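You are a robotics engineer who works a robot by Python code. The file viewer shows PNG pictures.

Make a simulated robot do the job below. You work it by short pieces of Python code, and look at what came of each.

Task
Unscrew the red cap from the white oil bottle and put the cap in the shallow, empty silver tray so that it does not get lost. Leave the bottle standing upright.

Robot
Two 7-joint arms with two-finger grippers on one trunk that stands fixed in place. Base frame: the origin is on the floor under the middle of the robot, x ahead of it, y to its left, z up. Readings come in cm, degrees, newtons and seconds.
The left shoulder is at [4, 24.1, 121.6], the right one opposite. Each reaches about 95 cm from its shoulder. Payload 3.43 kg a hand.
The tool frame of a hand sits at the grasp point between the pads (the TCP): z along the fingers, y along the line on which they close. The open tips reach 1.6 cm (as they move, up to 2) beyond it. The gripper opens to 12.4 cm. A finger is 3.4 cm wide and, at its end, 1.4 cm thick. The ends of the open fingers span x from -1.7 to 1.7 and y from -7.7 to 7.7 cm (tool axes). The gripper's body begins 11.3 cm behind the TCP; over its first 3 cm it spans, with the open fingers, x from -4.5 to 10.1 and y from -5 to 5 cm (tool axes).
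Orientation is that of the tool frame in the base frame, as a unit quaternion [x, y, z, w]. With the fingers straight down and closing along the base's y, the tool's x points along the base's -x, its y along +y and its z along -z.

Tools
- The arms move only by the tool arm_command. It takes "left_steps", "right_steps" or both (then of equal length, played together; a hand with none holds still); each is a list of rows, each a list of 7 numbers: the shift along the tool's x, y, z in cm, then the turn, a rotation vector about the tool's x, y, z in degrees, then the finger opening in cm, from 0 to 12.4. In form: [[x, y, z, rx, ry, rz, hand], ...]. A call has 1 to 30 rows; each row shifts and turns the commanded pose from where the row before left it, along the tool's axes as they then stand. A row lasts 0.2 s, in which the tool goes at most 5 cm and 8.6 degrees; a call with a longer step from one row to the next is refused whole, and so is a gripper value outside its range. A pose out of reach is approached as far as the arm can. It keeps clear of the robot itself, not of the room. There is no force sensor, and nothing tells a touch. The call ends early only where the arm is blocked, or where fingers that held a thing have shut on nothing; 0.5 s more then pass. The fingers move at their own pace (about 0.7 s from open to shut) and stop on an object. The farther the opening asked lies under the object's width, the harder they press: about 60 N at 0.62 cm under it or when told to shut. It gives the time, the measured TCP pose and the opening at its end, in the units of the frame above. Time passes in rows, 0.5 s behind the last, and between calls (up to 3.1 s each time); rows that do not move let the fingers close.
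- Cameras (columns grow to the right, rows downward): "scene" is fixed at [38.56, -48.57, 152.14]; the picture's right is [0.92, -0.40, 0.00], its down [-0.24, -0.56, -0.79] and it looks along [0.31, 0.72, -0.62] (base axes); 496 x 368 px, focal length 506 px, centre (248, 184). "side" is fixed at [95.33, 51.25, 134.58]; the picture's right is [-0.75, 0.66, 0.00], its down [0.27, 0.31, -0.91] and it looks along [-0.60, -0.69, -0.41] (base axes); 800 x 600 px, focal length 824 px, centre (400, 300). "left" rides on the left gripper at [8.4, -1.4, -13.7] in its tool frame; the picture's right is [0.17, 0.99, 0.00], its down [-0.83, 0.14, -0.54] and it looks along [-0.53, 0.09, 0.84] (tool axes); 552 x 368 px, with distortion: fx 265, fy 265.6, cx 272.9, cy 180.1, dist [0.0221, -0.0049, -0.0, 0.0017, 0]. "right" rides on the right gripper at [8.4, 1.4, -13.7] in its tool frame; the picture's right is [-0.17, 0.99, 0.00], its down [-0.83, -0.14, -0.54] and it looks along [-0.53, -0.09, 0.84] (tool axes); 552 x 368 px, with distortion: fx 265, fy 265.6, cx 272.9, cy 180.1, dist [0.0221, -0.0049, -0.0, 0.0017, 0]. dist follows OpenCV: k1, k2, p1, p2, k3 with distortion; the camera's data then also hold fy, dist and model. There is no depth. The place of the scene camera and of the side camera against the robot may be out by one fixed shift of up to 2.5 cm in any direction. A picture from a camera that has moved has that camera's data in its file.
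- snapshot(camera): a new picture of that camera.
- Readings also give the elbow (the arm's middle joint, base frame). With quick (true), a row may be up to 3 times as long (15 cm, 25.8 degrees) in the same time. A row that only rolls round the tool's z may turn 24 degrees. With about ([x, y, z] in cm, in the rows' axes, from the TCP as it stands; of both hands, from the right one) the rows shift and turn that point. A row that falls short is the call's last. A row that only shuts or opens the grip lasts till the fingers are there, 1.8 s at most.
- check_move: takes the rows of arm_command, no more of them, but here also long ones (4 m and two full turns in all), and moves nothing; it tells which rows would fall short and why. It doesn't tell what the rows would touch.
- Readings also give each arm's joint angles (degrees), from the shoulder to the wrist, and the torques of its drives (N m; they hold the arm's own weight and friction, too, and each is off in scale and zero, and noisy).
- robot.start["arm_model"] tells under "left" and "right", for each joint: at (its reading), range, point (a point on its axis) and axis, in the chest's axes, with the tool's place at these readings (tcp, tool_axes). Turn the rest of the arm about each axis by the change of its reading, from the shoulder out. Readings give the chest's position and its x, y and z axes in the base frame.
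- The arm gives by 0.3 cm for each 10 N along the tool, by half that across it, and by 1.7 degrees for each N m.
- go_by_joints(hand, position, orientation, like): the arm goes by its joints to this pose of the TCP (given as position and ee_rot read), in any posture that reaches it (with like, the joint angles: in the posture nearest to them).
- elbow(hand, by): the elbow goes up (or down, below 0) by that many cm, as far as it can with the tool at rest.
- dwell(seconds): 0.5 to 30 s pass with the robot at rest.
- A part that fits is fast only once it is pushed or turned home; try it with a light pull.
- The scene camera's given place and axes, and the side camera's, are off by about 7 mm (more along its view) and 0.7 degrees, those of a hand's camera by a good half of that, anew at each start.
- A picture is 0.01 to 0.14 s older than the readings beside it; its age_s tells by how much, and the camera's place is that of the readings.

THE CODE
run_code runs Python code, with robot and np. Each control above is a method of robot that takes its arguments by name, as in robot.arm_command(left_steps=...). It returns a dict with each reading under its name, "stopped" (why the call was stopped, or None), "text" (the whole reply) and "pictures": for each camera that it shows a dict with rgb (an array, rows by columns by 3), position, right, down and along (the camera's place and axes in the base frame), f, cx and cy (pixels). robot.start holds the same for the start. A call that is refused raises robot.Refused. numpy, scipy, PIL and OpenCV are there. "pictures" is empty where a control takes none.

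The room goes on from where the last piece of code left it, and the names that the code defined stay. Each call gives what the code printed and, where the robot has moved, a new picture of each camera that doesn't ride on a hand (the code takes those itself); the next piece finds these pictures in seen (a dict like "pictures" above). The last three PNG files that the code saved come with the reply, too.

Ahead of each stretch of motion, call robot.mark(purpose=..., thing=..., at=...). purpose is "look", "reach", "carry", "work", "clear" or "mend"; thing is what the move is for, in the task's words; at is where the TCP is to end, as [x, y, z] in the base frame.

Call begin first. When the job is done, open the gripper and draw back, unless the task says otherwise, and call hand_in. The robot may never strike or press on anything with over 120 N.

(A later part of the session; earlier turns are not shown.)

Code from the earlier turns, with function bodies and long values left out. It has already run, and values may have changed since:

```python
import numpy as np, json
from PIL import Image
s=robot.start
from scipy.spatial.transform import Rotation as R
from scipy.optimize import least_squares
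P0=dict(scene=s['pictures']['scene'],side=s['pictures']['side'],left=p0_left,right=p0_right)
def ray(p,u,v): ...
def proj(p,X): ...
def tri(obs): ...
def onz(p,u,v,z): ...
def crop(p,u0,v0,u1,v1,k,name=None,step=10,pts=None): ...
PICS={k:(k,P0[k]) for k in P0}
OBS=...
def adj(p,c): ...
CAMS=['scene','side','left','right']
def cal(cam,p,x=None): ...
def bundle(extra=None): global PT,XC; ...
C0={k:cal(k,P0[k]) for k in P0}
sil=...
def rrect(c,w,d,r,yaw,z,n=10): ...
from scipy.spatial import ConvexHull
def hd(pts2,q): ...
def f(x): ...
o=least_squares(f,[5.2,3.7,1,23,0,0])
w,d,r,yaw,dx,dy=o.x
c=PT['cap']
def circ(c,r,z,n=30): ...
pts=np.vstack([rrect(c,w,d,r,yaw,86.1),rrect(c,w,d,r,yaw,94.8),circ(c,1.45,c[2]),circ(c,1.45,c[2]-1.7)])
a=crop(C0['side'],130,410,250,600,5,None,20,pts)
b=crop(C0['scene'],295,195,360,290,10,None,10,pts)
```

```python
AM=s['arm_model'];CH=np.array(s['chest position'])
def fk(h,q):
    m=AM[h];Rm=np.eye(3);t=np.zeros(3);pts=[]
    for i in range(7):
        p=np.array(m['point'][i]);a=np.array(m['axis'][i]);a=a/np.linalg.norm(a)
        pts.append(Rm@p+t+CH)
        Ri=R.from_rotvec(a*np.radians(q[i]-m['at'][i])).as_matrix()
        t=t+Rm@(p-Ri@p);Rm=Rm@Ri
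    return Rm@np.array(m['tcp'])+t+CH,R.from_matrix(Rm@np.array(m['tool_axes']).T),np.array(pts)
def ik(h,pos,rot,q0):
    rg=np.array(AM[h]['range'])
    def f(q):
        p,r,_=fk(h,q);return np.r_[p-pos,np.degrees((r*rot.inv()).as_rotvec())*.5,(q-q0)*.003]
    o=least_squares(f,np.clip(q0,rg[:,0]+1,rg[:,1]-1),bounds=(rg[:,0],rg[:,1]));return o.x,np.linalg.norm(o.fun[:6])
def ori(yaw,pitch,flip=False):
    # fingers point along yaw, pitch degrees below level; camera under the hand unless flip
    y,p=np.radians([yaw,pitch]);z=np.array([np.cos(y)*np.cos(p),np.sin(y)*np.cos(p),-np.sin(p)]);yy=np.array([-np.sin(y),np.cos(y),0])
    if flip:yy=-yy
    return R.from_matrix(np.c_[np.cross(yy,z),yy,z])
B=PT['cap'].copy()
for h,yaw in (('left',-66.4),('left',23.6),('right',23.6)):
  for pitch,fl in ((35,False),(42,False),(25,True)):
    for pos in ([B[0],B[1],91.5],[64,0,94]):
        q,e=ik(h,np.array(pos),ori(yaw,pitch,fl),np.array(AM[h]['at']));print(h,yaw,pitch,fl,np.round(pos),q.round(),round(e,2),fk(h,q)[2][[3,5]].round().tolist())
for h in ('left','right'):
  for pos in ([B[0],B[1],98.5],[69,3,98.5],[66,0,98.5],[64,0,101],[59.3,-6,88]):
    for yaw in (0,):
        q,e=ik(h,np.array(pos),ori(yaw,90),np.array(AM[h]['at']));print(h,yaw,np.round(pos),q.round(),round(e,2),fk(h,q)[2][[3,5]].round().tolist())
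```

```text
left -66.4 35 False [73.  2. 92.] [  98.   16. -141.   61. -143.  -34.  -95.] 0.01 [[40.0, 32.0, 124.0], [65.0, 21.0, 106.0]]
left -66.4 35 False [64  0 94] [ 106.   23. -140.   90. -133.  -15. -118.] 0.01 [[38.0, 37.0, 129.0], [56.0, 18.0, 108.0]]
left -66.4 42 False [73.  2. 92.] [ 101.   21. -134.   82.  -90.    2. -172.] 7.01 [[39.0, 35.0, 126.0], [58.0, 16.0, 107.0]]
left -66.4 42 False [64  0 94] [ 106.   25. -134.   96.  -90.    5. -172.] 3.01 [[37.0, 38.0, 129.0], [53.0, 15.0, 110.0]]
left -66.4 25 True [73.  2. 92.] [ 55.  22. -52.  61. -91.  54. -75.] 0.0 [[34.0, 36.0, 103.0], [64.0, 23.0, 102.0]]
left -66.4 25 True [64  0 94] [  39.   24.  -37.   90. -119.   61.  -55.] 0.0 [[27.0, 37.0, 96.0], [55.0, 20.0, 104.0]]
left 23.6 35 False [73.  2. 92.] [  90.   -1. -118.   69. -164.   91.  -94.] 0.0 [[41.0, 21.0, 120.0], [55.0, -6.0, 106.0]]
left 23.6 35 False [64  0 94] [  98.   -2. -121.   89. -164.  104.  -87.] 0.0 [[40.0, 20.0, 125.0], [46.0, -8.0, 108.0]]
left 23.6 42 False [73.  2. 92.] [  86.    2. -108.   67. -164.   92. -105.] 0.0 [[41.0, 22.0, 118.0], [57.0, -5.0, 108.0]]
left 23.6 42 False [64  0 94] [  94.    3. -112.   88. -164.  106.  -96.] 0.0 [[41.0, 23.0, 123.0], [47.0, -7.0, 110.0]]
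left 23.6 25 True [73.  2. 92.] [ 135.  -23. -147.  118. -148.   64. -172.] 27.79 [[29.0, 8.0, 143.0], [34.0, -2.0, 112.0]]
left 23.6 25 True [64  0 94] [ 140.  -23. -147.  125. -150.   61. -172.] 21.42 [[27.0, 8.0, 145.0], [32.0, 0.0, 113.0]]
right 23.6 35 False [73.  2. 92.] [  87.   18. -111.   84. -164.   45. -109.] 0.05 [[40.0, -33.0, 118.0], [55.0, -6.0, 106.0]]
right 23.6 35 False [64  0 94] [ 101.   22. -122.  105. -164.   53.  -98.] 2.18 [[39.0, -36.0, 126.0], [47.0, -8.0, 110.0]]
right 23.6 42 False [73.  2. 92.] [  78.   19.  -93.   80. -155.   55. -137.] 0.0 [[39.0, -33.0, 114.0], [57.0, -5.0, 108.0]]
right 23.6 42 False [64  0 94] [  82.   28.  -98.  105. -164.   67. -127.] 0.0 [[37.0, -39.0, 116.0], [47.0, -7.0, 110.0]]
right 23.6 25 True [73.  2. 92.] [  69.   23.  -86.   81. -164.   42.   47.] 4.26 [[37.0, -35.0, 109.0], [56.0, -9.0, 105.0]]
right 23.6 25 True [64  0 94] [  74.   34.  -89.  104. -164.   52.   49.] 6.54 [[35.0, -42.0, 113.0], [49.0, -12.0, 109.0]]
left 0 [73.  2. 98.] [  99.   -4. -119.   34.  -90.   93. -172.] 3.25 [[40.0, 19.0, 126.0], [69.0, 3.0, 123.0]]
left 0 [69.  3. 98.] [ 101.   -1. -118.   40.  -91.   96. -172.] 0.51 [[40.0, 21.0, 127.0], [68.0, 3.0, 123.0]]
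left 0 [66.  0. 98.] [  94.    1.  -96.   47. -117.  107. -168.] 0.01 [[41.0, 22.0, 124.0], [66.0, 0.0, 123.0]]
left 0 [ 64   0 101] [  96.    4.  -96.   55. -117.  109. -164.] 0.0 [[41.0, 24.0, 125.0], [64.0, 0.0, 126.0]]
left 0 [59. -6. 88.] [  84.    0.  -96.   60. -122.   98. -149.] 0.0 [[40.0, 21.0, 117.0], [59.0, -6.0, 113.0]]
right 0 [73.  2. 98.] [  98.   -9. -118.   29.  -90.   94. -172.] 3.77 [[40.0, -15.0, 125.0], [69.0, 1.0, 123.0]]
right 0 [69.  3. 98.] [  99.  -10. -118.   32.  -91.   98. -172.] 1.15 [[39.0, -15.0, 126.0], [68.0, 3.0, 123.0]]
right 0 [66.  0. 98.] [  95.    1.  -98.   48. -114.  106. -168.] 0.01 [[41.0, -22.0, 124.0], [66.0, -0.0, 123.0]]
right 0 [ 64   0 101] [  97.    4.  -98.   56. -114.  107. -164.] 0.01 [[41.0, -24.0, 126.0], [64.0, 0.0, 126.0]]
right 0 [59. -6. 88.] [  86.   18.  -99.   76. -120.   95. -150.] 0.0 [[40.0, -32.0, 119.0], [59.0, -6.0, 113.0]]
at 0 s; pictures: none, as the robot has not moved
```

```python
# label heading from the red band's corners
for n,ob in dict(TR=[('scene',335.5,244.8),('left',155.5,252),('right',354,264.5)],TL=[('scene',311.5,232),('left',179.3,247.7),('right',373.5,256.8)]).items():
    print(n,tri([(C0[k],u,v) for k,u,v in ob]))
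last=s
def pose(h,r=None):
    r=r or last;return np.array(r[h+'_position'],float),R.from_quat(r[h+'_ee_rot'])
def rows(p0,r0,traj):
    out=[]
    for p,r,w in traj:
        out.append([*r0.inv().apply(p-p0),*np.degrees((r0.inv()*r).as_rotvec()),w]);p0,r0=p,r
    return [[round(float(v),4) for v in x] for x in out]
def ease(t,k=.6):return (1-k)*t+k*(3*t*t-2*t**3)
def bez(ps,t):
    ps=[np.array(p,float) for p in ps]
    while len(ps)>1:ps=[a+(b-a)*t for a,b in zip(ps,ps[1:])]
    return ps[0]
def path(ps,r0,r1,w0,w1,n,k=.6):
    d=(r0.inv()*r1).as_rotvec()
    return [(bez(ps,e),r0*R.from_rotvec(d*e),w0+(w1-w0)*e) for e in ease(np.arange(1,n+1)/n,k)]
def mx(rw):
    a=np.array(rw);return np.linalg.norm(a[:,:3],axis=1).max().round(2),np.linalg.norm(a[:,3:6],axis=1).max().round(2)
pr,rr=pose('right');pl,rl=pose('left')
for pitch in (35,38):
    RG=ori(23.6,pitch);G=np.array([B[0],B[1],91.0]);pre=G-RG.apply([0,0,8])
    W=np.array([66.5,2.5,93.0]);CW=np.array([66.5,2.5,100.7]);RL=ori(5,90)
    tr=[(pre,RG,9.),(G,RG,9.),(G,RG,5.4),(W,RG,5.4),(W,RG,5.4),(W,RG,5.4)]+[(W,RG,5.4)]*11
    hov=CW+[0,0,8]
    tl=[(hov,RL,6.)]*4+[(CW,RL,6.),(CW,RL,2.7)]+[(CW,ori(5+30*i,90),2.7) for i in range(1,12)]
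    print(pitch,robot.check_move(left_steps=rows(pl,rl,tl),right_steps=rows(pr,rr,tr))['text'])
```

```text
TR (array([72.873, -0.524, 93.986]), [0.12, 0.11, 0.18])
TL (array([71.134,  3.812, 93.764]), [0.21, 0.1, 0.12])
35 right hand would fall short: row 1, 2, 3, 4, 5, 6, 7, 8, 9, 10, 11, 12, 13, 14, 15, 16, 17 (row 1: joint 5 at its end (1 is at the shoulder); short by 1.9 cm and 3.0 degrees; another posture of the arm reaches the last pose)
38 right hand would fall short: row 4, 5, 6, 7, 8, 9 (row 4: joint 5 at its end (1 is at the shoulder); short by 0.9 cm and 0.0 degrees; another posture of the arm reaches the last pose)
at 0 s; pictures: scene, side
```

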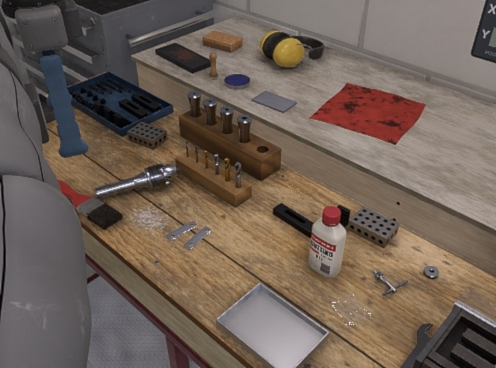

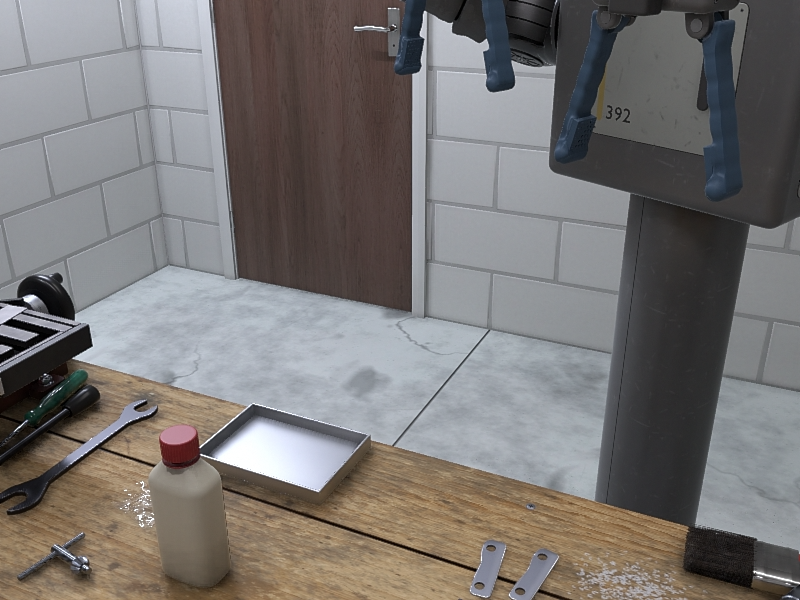

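```python
def ikm(h,pos,rot,q0,ez):
    rg=np.array(AM[h]['range'])
    def f(q):
        p,r,pts=fk(h,q);return np.r_[p-pos,np.degrees((r*rot.inv()).as_rotvec())*.5,(pts[3][2]-ez)*.05]
    o=least_squares(f,q0);return o.x,np.linalg.norm(o.fun[:6])
for pitch in (36,40,44):
  for nm,pos,yaw in (('pre',G-ori(22.5,pitch).apply([0,0,7]),22.5),('G',G,22.5),('W',np.array([67,3,93]),22.5),('W35',np.array([67,3,93]),38),('W10',np.array([67,3,93]),10)):
    print(pitch,nm,*[ikm('right',pos,ori(yaw,pitch),np.array([78,19,-93,80,-155,55,-137.]),ez)[0].round() for ez in (110,120,128)])
print()
for nm,pos,yaw in (('pre',G-ori(22.5,35).apply([0,0,7]),22.5),('G',G,22.5),('W',np.array([67,3,93]),22.5)):
    print(nm,*[ikm('right',pos,ori(yaw,35),np.array([78,19,-93,80,0,-55,100.]),ez)[0].round() for ez in (110,120,128)])
print()
for pitch in (36,42):
  for nm,pos,yaw in (('pre',G-ori(-67.5,pitch).apply([0,0,7]),-67.5),('G',G,-67.5),('W',np.array([67,-1,94]),-67.5)):
    print(nm,*[ikm('left',pos,ori(yaw,pitch),np.array([78,19,-93,80,-20,40,-200.]),ez)[0].round() for ez in (110,120,128)])
```

```text
36 pre [  69.   27.  -82.   99. -172.   68. -137.] [  89.   26. -108.   99. -167.   57. -112.] [ 104.   18. -128.   99. -166.   48.  -89.]
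36 G [  71.   20.  -88.   83. -168.   56. -133.] [  90.   16. -116.   83. -163.   44. -104.] [ 104.    5. -141.   83. -166.   34.  -69.]
36 W [  70.   23.  -87.   98. -176.   68. -131.] [  89.   20. -112.   98. -170.   58. -106.] [ 103.   12. -131.   98. -169.   50.  -82.]
36 W35 [  69.   28.  -85.   96. -157.   50. -147.] [  89.   26. -112.   96. -159.   37. -117.] [ 104.   17. -133.   96. -173.   29.  -80.]
36 W10 [  71.   18.  -89.   96. -185.   84. -125.] [  89.   15. -112.   96. -174.   75. -102.] [ 103.    6. -131.   96. -165.   64.  -81.]
40 pre [  69.   26.  -79.   97. -168.   72. -144.] [  89.   25. -105.   97. -159.   59. -121.] [ 103.   19. -125.   97. -155.   47.  -99.]
40 G [  71.   19.  -85.   81. -163.   59. -141.] [  90.   16. -114.   81. -153.   45. -113.] [ 104.    5. -139.   81. -153.   31.  -82.]
40 W [  70.   22.  -85.   96. -171.   71. -137.] [  89.   20. -109.   96. -162.   59. -113.] [ 103.   13. -129.   96. -159.   48.  -90.]
40 W35 [  69.   27.  -82.   94. -153.   55. -154.] [  89.   25. -109.   94. -149.   39. -128.] [ 104.   17. -131.   94. -156.   27.  -96.]
40 W10 [  71.   17.  -86.   95. -181.   86. -130.] [  89.   15. -109.   95. -167.   74. -107.] [ 103.    7. -128.   95. -158.   62.  -87.]
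44 pre [  69.   24.  -76.   94. -164.   76. -151.] [  88.   24. -102.   94. -152.   61. -129.] [ 103.   19. -122.   94. -145.   47. -109.]
44 G [  71.   17.  -82.   79. -159.   63. -148.] [  89.   15. -112.   79. -145.   47. -123.] [ 104.    6. -137.   79. -138.   30.  -96.]
44 W [  70.   21.  -82.   94. -167.   74. -143.] [  89.   20. -107.   94. -155.   60. -120.] [ 103.   13. -127.   94. -149.   47.  -99.]
44 W35 [  69.   25.  -80.   92. -150.   61. -161.] [  89.   24. -107.   92. -140.   43. -137.] [ 103.   17. -128.   92. -140.   28. -112.]
44 W10 [  71.   16.  -83.   93. -177.   87. -135.] [  89.   15. -107.   93. -161.   74. -113.] [ 103.    8. -126.   93. -150.   60.  -93.]

pre [ 69.  28. -83. 100.  43. -67.  82.] [  89.   26. -109.  100.   41.  -57.  100.] [ 104.   18. -129.  100.   37.  -49.  119.]
G [ 71.  20. -88.  83.  40. -55.  78.] [  90.   16. -117.   83.   38.  -44.  102.] [ 104.    4. -142.   83.   29.  -35.  132.]
W [ 70.  24. -88.  98.  40. -68.  88.] [  89.   20. -113.   98.   39.  -58.  107.] [ 103.   12. -132.   98.   35.  -50.  127.]

pre [  67.   33.  -69.   70.  -89.   57. -243.] [  89.   33. -109.   70.  -42.   38. -256.] [ 105.   23. -144.   70.   16.   36. -293.]
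G [  69.   24.  -77.   59.  -80.   50. -247.] [  90.   21. -123.   59.  -15.   34. -272.] [ 104.   -3. -179.   59.   63.   56. -318.]
W [  68.   30.  -77.   81.  -96.   46. -223.] [  89.   29. -110.   81.  -54.   24. -234.] [ 104.   20. -138.   81.   22.   20. -289.]
pre [  67.   30.  -64.   69. -102.   66. -239.] [  89.   32. -104.   69.  -60.   44. -244.] [ 105.   23. -137.   69.   -9.   35. -271.]
G [  69.   22.  -73.   58.  -94.   58. -242.] [  90.   20. -118.   58.  -36.   38. -256.] [ 105.   -5. -179.   58.   55.   52. -308.]
W [  68.   28.  -73.   80. -105.   56. -221.] [  89.   28. -107.   80.  -71.   33. -222.] [ 104.   20. -134.   80.  -13.   21. -256.]
at 0 s; pictures: none, as the robot has not moved
```

```python
pitch=40
RG=ori(22.5,pitch);G=np.array([B[0],B[1],90.7]);pre=G-RG.apply([0,0,8])
W=np.array([66.8,2.2,92.7]);RW=ori(28,pitch);RL=ori(5,90)
for dz in (0,-1,-2,-3.5):
    CW=np.array([66.8,2.2,100.8+dz]);hov=CW+[0,0,9]
    tr=[(pre,RG,9.),(G,RG,9.),(G,RG,5.4),(W,RW,5.4),(W,RW,5.4),(W,RW,5.4)]+[(W,RW,5.4)]*11
    tl=[(hov,RL,6.)]*4+[(CW,RL,6.),(CW,RL,2.7)]+[(CW,ori(5+30*i,90),5) for i in range(1,12)]
    print(dz,robot.check_move(left_steps=rows(pl,rl,tl),right_steps=rows(pr,rr,tr))['text'])
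crop(P0['side'],380,0,800,230,3,'a.png',20)
```

```text
0 every row is in reach
-1 every row is in reach
-2 every row is in reach
-3.5 every row is in reach
at 0 s; pictures: scene, side, a.png
```

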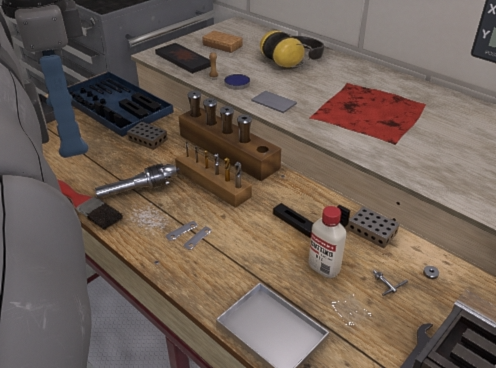

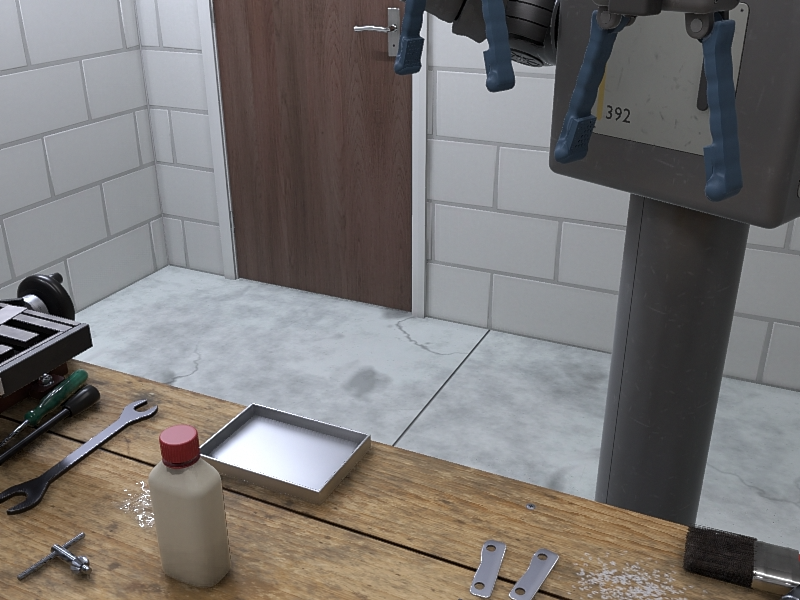

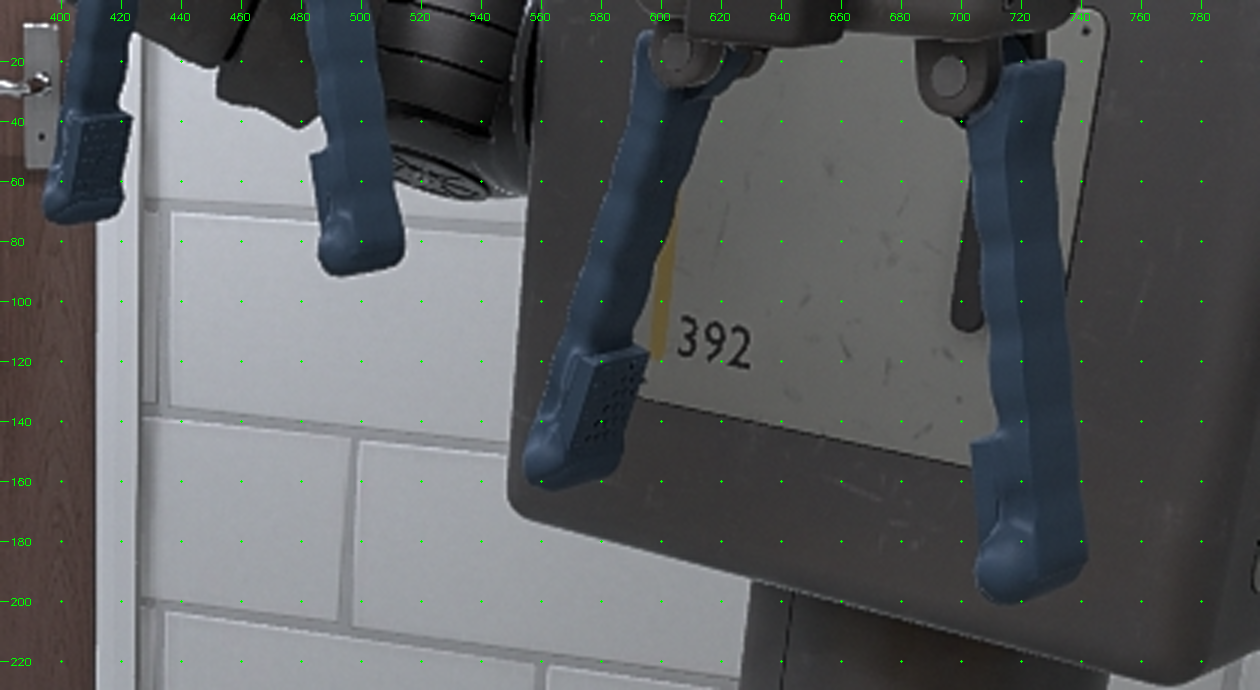

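```python
def show(r):
    global last;last=r
    print('t',r['time_s'],'stopped',r['stopped'])
    for h in ('left','right'):
        p,q=pose(h,r);z=q.apply([0,0,1]);y=q.apply([0,1,0])
        print(h,p,'yaw',round(np.degrees(np.arctan2(-y[0],y[1])),1),'z',z.round(3),'yz',y[2].round(3),'w',r[h+'_width'],r[h+'_joint angles'],r[h+'_joint torques'])
def snap(c):return robot.snapshot(camera=c)['pictures'][c]
pre=G-ori(22.5,30).apply([0,0,7.5])
tr=path([pr,pr+[16,0,-3],pre-ori(22.5,35).apply([0,0,10]),pre],rr,RG,12.4,9.5,14)
rw=rows(pr,rr,tr);print(mx(rw),pre);c=robot.check_move(right_steps=rw)['text'];print(c)
if c.startswith('every row'):
    robot.mark(purpose='reach',thing='white oil bottle',at=G.round(1).tolist())
    r=robot.arm_command(right_steps=rw);show(r)
    P1={c:snap(c) for c in CAMS}
    pts=np.vstack([rrect(B,5.44,3.78,1.5,22.5,86.1),rrect(B,5.44,3.78,1.5,22.5,94.8),circ(B,1.38,B[2])])
    crop(cal('right',P1['right']),0,0,552,368,2.5,'a.png',20,pts)
```

```text
(np.float64(4.58), np.float64(5.05)) [67.246 -0.32  94.45 ]
every row is in reach
t 3.5 stopped None
left [ 38.28  16.48 116.19] yaw 0.1 z [ 0.    -0.002 -1.   ] yz -0.002 w 12.39 [113.9, 45.0, -83.6, 121.0, -107.1, 125.3, -144.5] [16.38, -1.05, 8.58, -4.34, 0.21, 0.1, 0.0]
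right [67.49 -0.39 94.37] yaw 22.6 z [ 0.706  0.296 -0.643] yz 0.003 w 9.61 [80.4, 27.1, -95.6, 98.7, -163.6, 63.9, -128.3] [22.82, -0.45, 10.17, 1.81, -0.85, -0.42, -0.04]
at 3 s; pictures: scene, side, a.png
```

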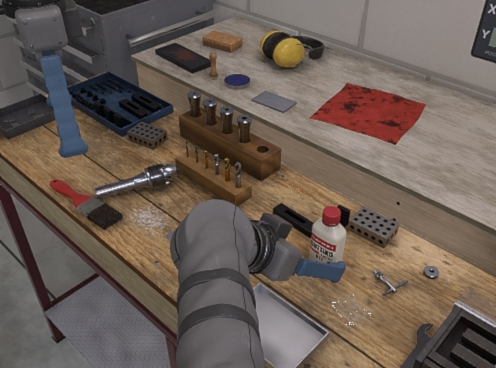

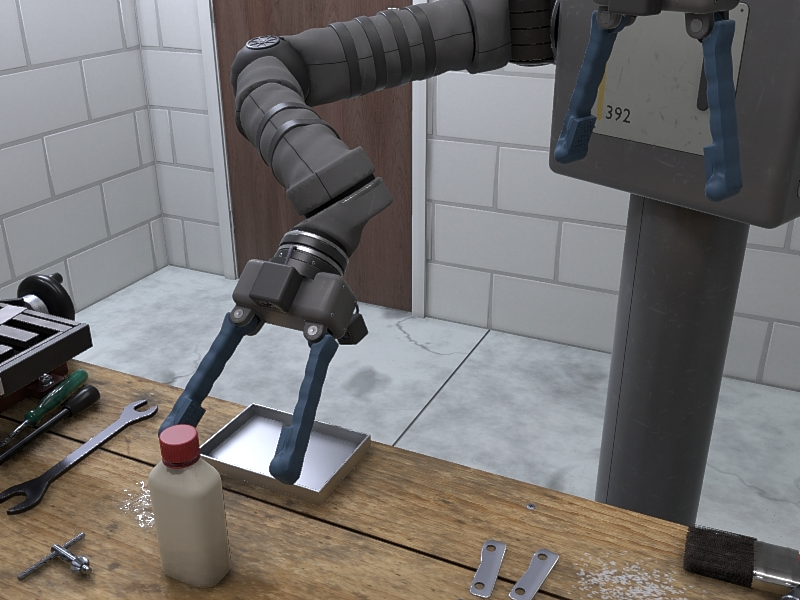

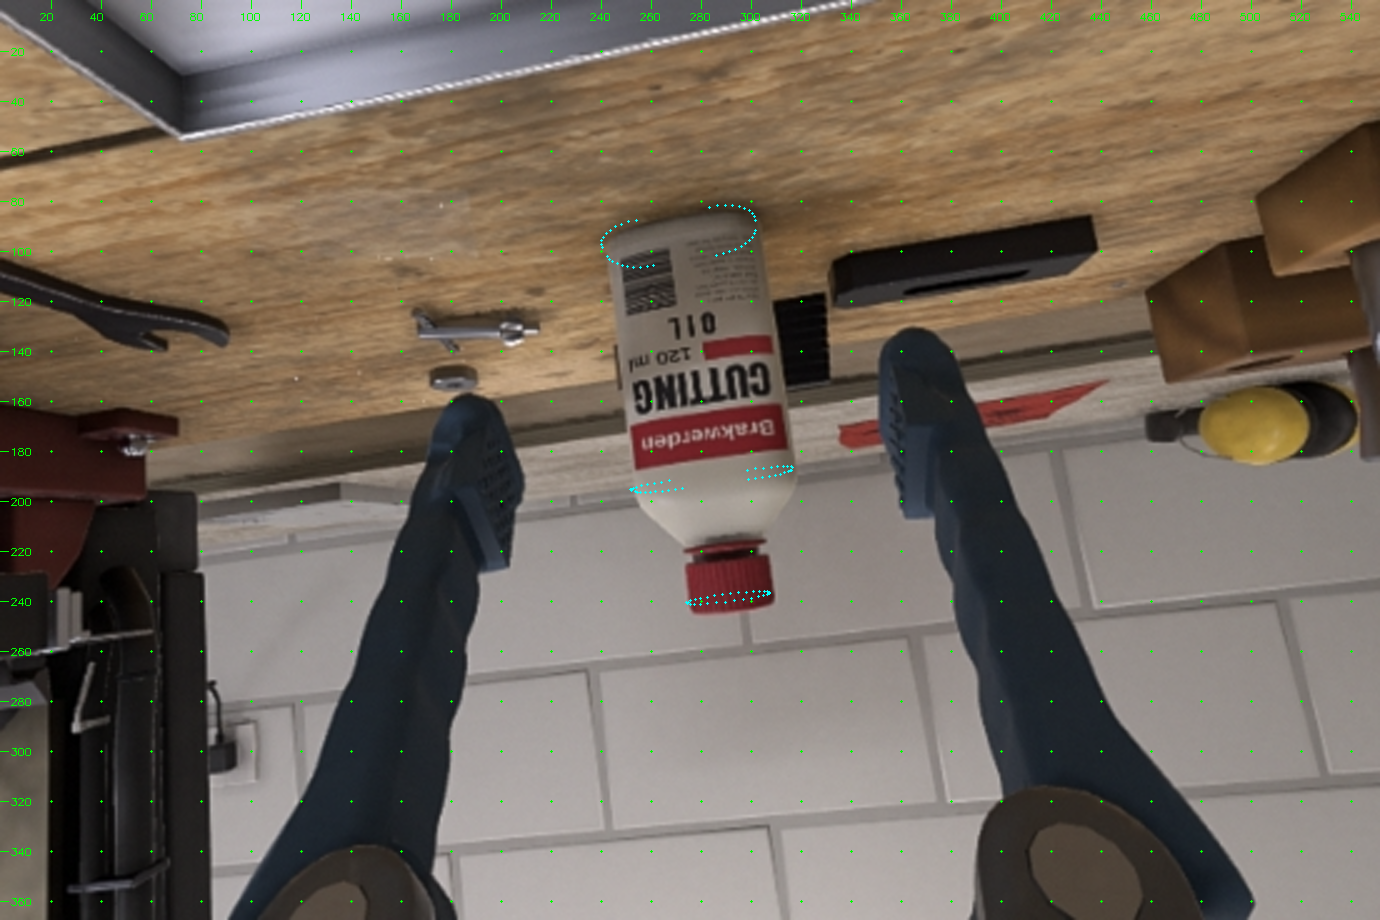

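```python
a=np.hstack([crop(P0['left'],130,115,190,240,6),crop(P0['left'],350,115,410,240,6),crop(P0['right'],140,115,200,240,6),crop(P0['right'],360,115,420,240,6)])
Image.fromarray(a).save('a.png')
a=np.hstack([crop(P1['side'],150,380,320,490,5),crop(P1['right'],160,125,220,235,5),crop(P1['right'],340,125,400,235,5)])
Image.fromarray(a).save('b.png')
crop(P1['right'],60,40,350,255,5,'c.png')
```

```text
at 3 s; pictures: a.png, b.png, c.png
```

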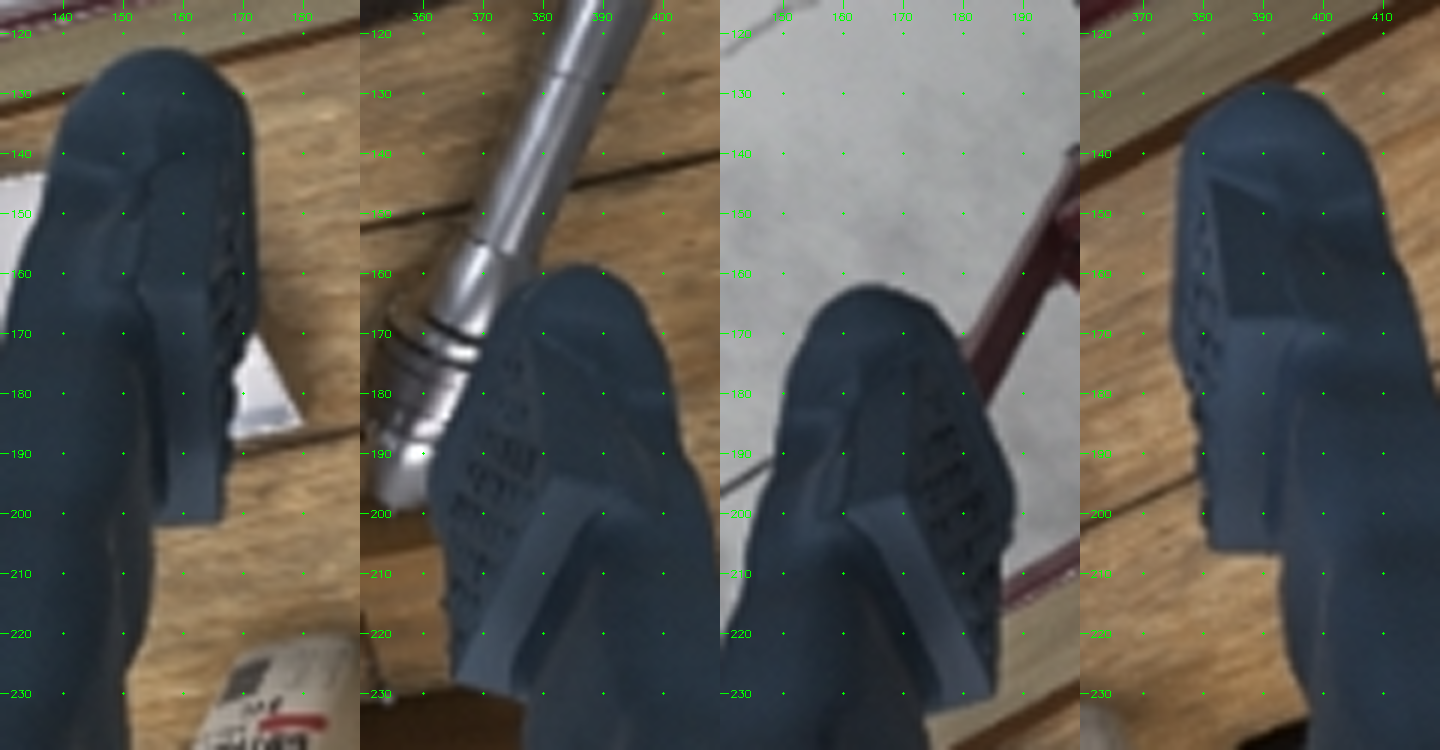

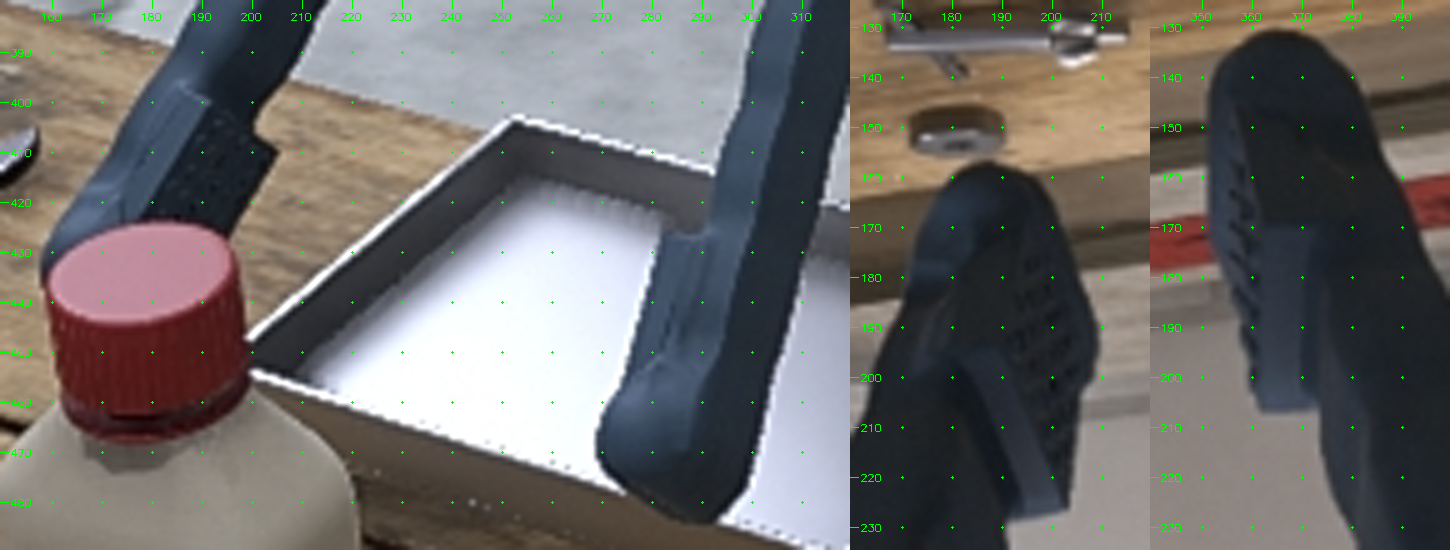

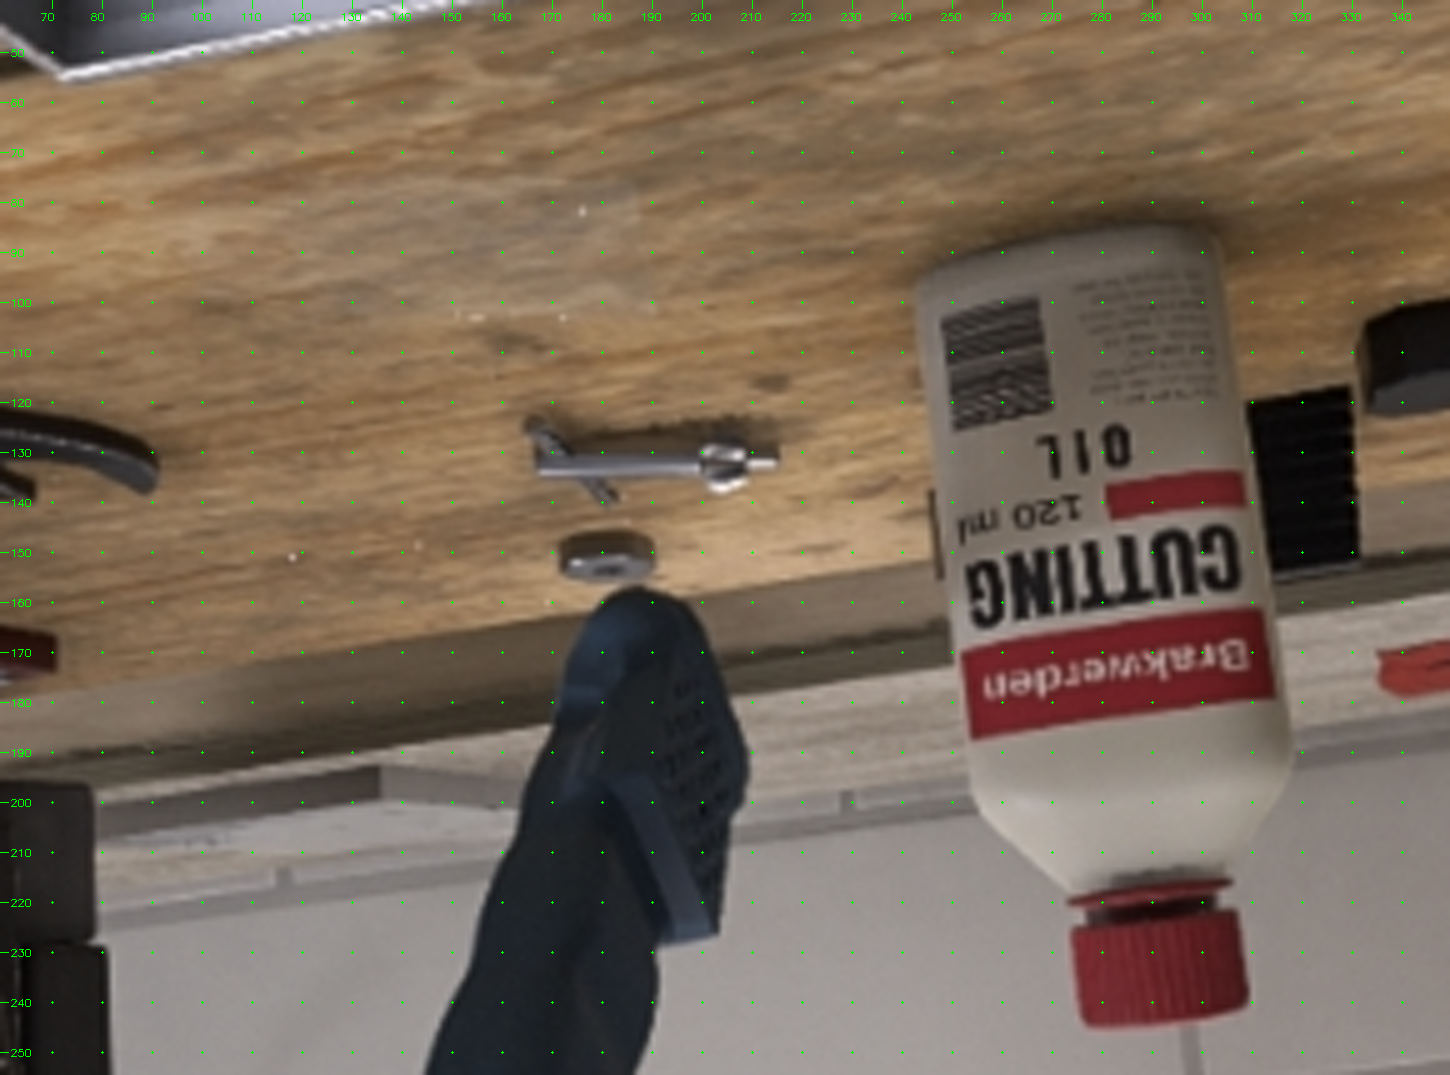

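```python
PICS['r1']=('right',P1['right'])
OBS['B']['r1']=(71.8,55.6);OBS['washer']['r1']=(181.5,153.3);OBS['cap']['r1']=(292.7,242.2);OBS['screw2']['r1']=(447,113)
# (picture, hand pose, opening id, {(sx,sy):uv})
FING=[('left',pose('left',s),0,{(1,-1):(164,162),(-1,-1):(166.3,201.5),(1,1):(381.5,194),(-1,1):(365,227.7)}),
('right',pose('right',s),0,{(1,-1):(170.3,197),(-1,-1):(185.5,230.5),(1,1):(384,167.3),(-1,1):(381,206)}),
('side',pose('left',s),0,{(-1,-1):(580.3,119.2),(1,-1):(595.7,115.8),(-1,1):(703.3,147.3)}),
('side',pose('right',s),0,{(-1,-1):(411,39.5),(1,-1):(423.3,38),(-1,1):(483,50.8)}),
('r1',pose('right'),1,{(1,-1):(188,194.5),(-1,-1):(203.5,226.3),(1,1):(361.7,169.7),(-1,1):(361,206.7)}),
('side',pose('right'),1,{(-1,-1):(191.5,399.3),(1,-1):(205.3,409.8),(-1,1):(281.5,426.5)})]
def bundle():
    global XC,PT,HP
    names=list(OBS);nf=max(f[2] for f in FING)+1
    X0=[tri([(PICS[k][1],*uv) for k,uv in OBS[n].items()])[0] for n in names]
    sig=np.array([.5,.5,.8,.5,.5,.5]*2+[.28,.28,.4,.28,.28,.28]*2+[1.2]*3)
    def fr(C,H):
        return [proj(C[k],p+r.apply([H[i]*[a,b,1] for a,b in d]))-np.array(list(d.values())) for k,(p,r),i,d in FING]
    def f(x):
        C={k:cal(c,p,x) for k,(c,p) in PICS.items()};A=x[27:].reshape(-1,3);X=dict(zip(names,A[nf:]))
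        r=[x[:27]/sig]+[e.ravel()/1.2 for e in fr(C,A[:nf])]
        for k in C:
            ns=[n for n in names if k in OBS[n]]
            if ns:r.append(((proj(C[k],np.array([X[n] for n in ns]))-np.array([OBS[n][k] for n in ns]))/.7).ravel())
        for grp in (['A','B','C','D'],['h1','h2','h3','h4'],['screw','screw2']):
            z=np.array([X[n][2] for n in grp]);r.append((z-z.mean())/.05)
        return np.concatenate(r)
    o=least_squares(f,np.r_[np.zeros(27),[1.3,5,-1.6]*nf,np.ravel(X0)],loss='soft_l1')
    XC=o.x[:27];A=o.x[27:].reshape(-1,3);HP=A[:nf];PT=dict(zip(names,A[nf:]))
    sd=np.sqrt(np.diag(np.linalg.inv(o.jac.T@o.jac)))[27:].reshape(-1,3)[nf:]
    print('cost',o.cost);print(XC[:24].reshape(4,6).round(2),XC[24:].round(2));print(HP)
    for e in fr({k:cal(*v) for k,v in PICS.items()},HP):print(e.round(1).tolist())
    for n,d in zip(names,sd):
        print(n,PT[n].round(2),d.round(2),[np.linalg.norm(proj(cal(*PICS[k]),PT[n])[0]-uv).round(1).item() for k,uv in OBS[n].items()])
bundle()
C0={k:cal(*v) for k,v in PICS.items()}
sil['r1']=[(243,100),(246,128),(249.5,165),(252.5,190),(304,92),(308,118),(313.5,156),(317.5,186)]
def f(x):
    w,d,r,yaw,dx,dy=x;c=PT['cap'][:2]+[dx,dy]
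    pts=np.vstack([rrect(c,w,d,r,yaw,PT['screw'][2]+.2),rrect(c,w,d,r,yaw,95.5)])
    return np.concatenate([hd(proj(C0[k],pts),sil[k]) for k in sil]+[[dx/.1,dy/.1]])
o=least_squares(f,[5.2,3.7,1,23,0,0]);print(o.x,o.fun.round(1))
```

```text
cost 16.418444249451092
[[-0.19 -0.07  0.42 -0.14 -0.08  0.16]
 [-0.05  0.07  0.38 -0.13 -0.21  0.26]
 [-0.01  0.21  0.17 -0.21  0.03  0.02]
 [-0.3  -0.17 -0.23  0.09 -0.03 -0.13]] [-0.93  0.78 -1.17]
[[ 1.208  5.577 -2.335]
 [ 1.196  4.56  -2.269]]
[[0.2, 0.9], [0.3, 0.3], [-0.5, -0.4], [-0.1, -0.3]]
[[-1.0, 0.3], [-0.8, -0.0], [-0.5, 0.3], [-0.0, -0.3]]
[[-1.8, 2.3], [1.0, 1.4], [0.7, -0.5]]
[[-3.6, 0.0], [0.8, -0.5], [-0.1, -1.0]]
[[1.7, -0.4], [-0.2, 0.6], [0.2, -0.1], [0.5, -0.2]]
[[-0.0, 0.8], [0.1, 0.0], [0.6, -0.6]]
cap [72.96  2.06 98.9 ] [0.12 0.08 0.1 ] [0.2, 0.3, 0.2, 0.2, 0.4]
A [60.9   2.2  87.59] [0.12 0.09 0.14] [0.4, 0.1, 0.1, 0.3]
B [ 66.26 -10.47  87.6 ] [0.16 0.09 0.14] [0.1, 0.3, 0.4, 0.2]
C [ 57.34 -14.38  87.6 ] [0.13 0.13 0.15] [0.3, 0.3, 0.3]
D [51.9  -1.63 87.6 ] [0.12 0.1  0.14] [0.5, 0.2, 0.4]
screw [46.91 14.74 86.08] [0.11 0.09 0.15] [0.1, 0.1, 0.3, 0.1]
h1 [53.63 16.2  86.27] [0.11 0.09 0.15] [0.2, 0.1, 0.1, 0.2]
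h2 [57.46 18.54 86.27] [0.12 0.09 0.15] [0.2, 0.1, 0.5, 0.1]
h3 [51.28 19.7  86.27] [0.11 0.09 0.15] [0.2, 0.1, 0.1, 0.3]
h4 [55.51 21.03 86.27] [0.12 0.09 0.15] [0.1, 0.1, 0.7, 0.2]
washer [88.66 -6.36 86.67] [0.27 0.11 0.17] [0.2, 0.5, 0.3, 0.4]
hole [74.8  31.65 91.62] [0.27 0.24 0.27] [0.0, 0.1, 0.1]
col1 [72.79 36.47 96.98] [0.27 0.27 0.27] [0.1, 0.1]
col2 [70.75 41.19 97.01] [0.28 0.31 0.29] [0.0, 0.0]
knot [97.84 14.04 82.75] [0.4  0.21 0.31] [0.0, 0.0, 0.1]
screw2 [78.02 28.06 86.08] [0.2  0.2  0.15] [0.5, 0.1, 0.2]
mill [66.5  24.77 94.87] [0.21 0.18 0.23] [0.3, 0.5, 0.6]
rag1 [92.8  43.82 88.28] [0.46 0.39 0.36] [0.3, 0.4, 0.5]
rag2 [104.75  25.9   88.31] [0.48 0.29 0.34] [0.3, 0.4]
[ 5.325  3.7    1.375 24.055 -0.014  0.014] [ 0.1 -0.2  0.   0.3  0.4  0.5 -0.  -0.5 -0.3 -0.4  0.2  0.2 -0.6 -0.2 -0.6 -0.1  0.4  0.3  0.2 -0.1  0.1  0.3  0.1  0.3 -0.4  0.4 -1.  -0.6  0.4
  0.4  0.5  0.5  0.2 -0.4 -0.1  0.1]
at 3 s; pictures: none, as the robot has not moved
```

```python
B=PT['cap'].copy();ZT=PT['screw'][2]
RG2=ori(23.3,40);G=np.array([B[0]+.1,B[1]+.05,90.8])
tr=path([pre,G],RG,RG2,9.5,8.0,5)+[(G,RG2,6.6),(G,RG2,5.6),(G,RG2,4.6)]
rw=rows(pre,RG,tr);c=robot.check_move(right_steps=rw)['text'];print(c)
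if c.startswith('every row'):
    robot.mark(purpose='reach',thing='white oil bottle',at=G.round(1).tolist())
    r=robot.arm_command(right_steps=rw);show(r);print(G)
    P2={c:snap(c) for c in CAMS}
    pts=np.vstack([rrect(B,5.33,3.7,1.4,23.3,ZT+.2),circ(B,1.38,B[2])])
    a=crop(cal('right',P2['right']),100,0,452,368,2.5,None,20,pts);b=crop(cal('side',P2['side']),110,370,310,600,4,None,20,pts)
    Image.fromarray(np.hstack([a,b])).save('a.png')
```

```text
every row is in reach
t 6.3 stopped None
left [ 38.28  16.48 116.19] yaw 0.1 z [ 0.    -0.002 -1.   ] yz -0.002 w 12.39 [113.9, 45.0, -83.6, 121.0, -107.1, 125.3, -144.5] [15.84, -0.91, 8.43, -4.03, 0.2, 0.11, -0.1]
right [73.15  2.25 90.77] yaw 23.2 z [ 0.704  0.301 -0.643] yz -0.002 w 5.29 [77.2, 18.8, -95.1, 81.0, -158.7, 53.8, -132.0] [25.3, -1.59, 9.4, 1.69, -0.7, -0.32, -0.06]
[73.061  2.112 90.8  ]
at 6 s; pictures: scene, side, a.png
```

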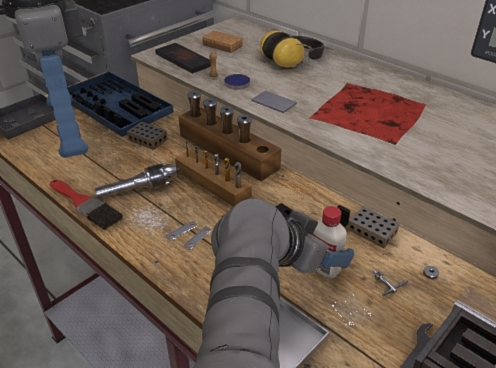

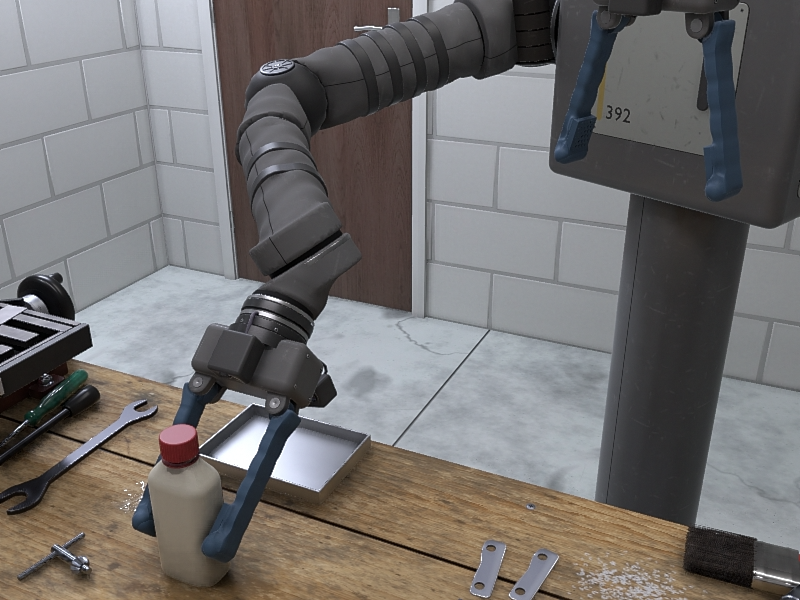

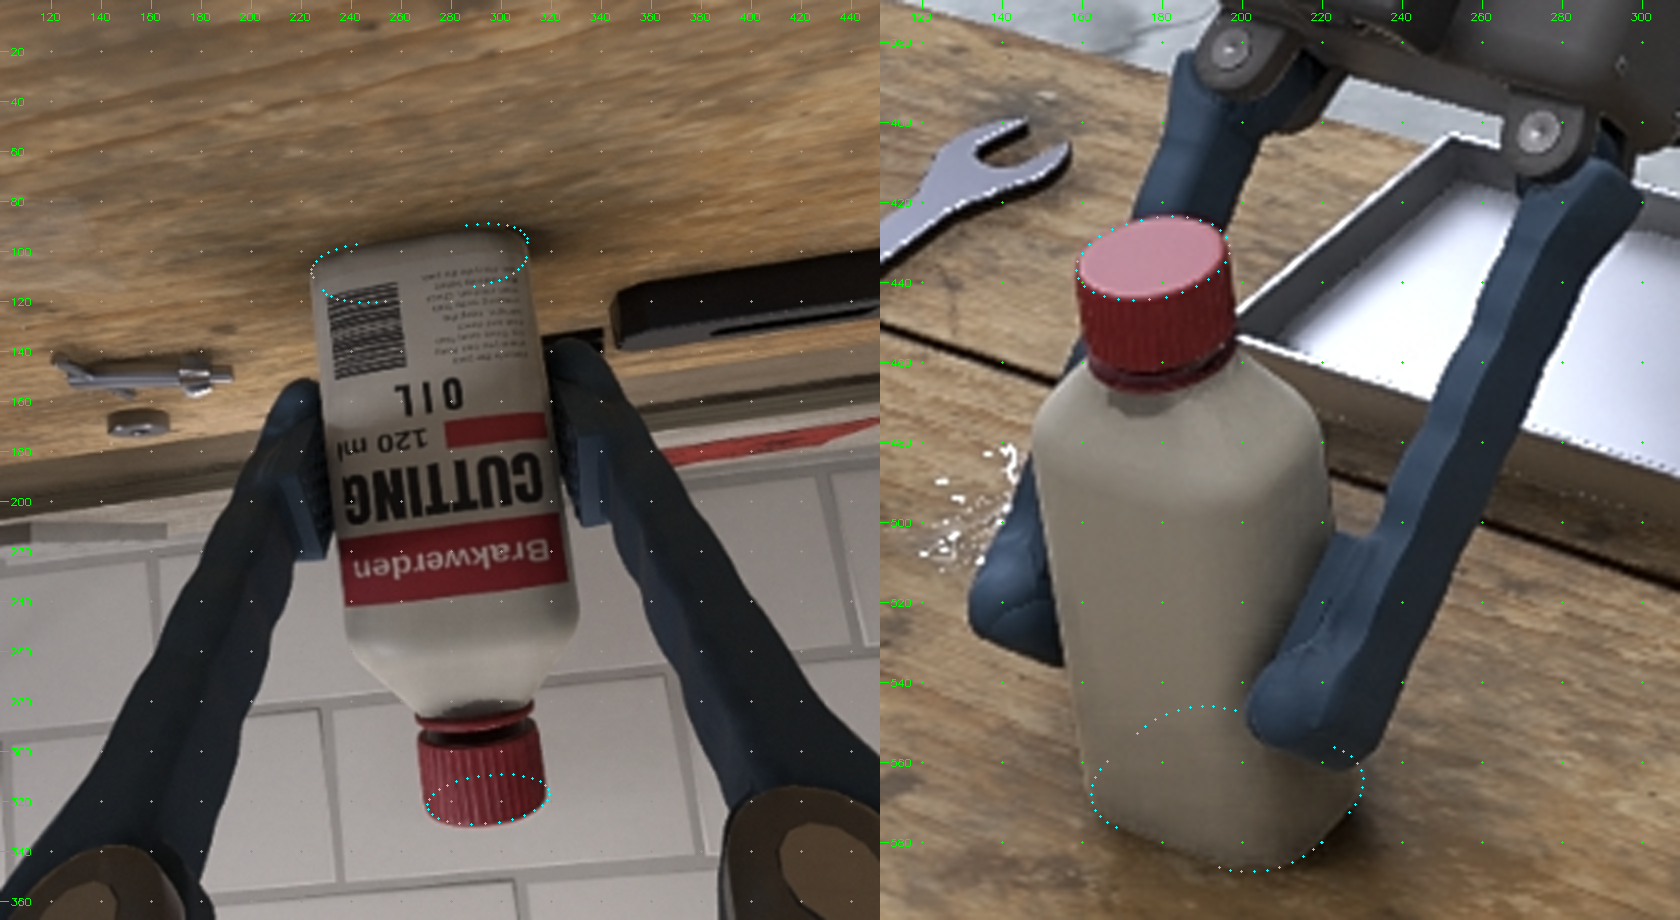

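```python
pG,rG=pose('right');capT=rG.inv().apply(B-pG);upT=rG.inv().apply([0,0,1])
W=np.array([66.8,2.2,92.6]);RW=ori(28,40);RL=ori(6,90)
capW=W+RW.apply(capT);hov=capW+[0,0,4.5]
tr=path([G,G+[0,0,2.4],W+[3,0,0],W],RG2,RW,4.6,4.6,8,1)+[(W,RW,4.6)]*5
pl,rl=pose('left')
tl=path([pl,pl+[15,-2,0],hov+[-1,2,9],hov],rl,RL,12.4,5.5,13)
a=rows(pl,rl,tl);b=rows(G,RG2,tr);print(mx(a),mx(b),hov)
c=robot.check_move(left_steps=a,right_steps=b)['text'];print(c)
if c.startswith('every row'):
    robot.mark(purpose='reach',thing='red cap',at=capW.round(1).tolist())
    r=robot.arm_command(left_steps=a,right_steps=b);show(r)
    P3={c:snap(c) for c in CAMS}
    p,q=pose('right');capN=p+q.apply(capT);print(capN)
    pts=circ(capN,1.38,capN[2])
    a=crop(cal('right',P3['right']),180,60,400,368,3,None,20,pts);b=crop(cal('left',P3['left']),180,80,380,265,5,None,10,pts)[:924]
    Image.fromarray(np.hstack([a,b])).save('a.png')
    crop(cal('side',P3['side']),150,270,350,450,5,'b.png',10,pts)
```

```text
(np.float64(3.89), np.float64(0.59)) (np.float64(1.44), np.float64(0.86)) [ 66.632   1.978 105.233]
every row is in reach
t 9.5 stopped None
left [ 66.48   1.97 105.33] yaw 5.8 z [-0.     0.004 -1.   ] yz 0.004 w 5.49 [100.5, 2.0, -97.7, 45.5, -114.6, 112.9, -168.2] [25.56, 2.58, 7.58, -2.36, 0.09, 0.08, -0.03]
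right [66.9   2.26 92.65] yaw 27.8 z [ 0.677  0.358 -0.643] yz 0.001 w 5.29 [79.0, 25.2, -96.5, 96.5, -162.0, 58.2, -130.0] [23.47, -0.59, 10.38, 2.07, -0.84, -0.43, -0.08]
[ 66.738   2.035 100.783]
at 9 s; pictures: scene, side, a.png, b.png
```

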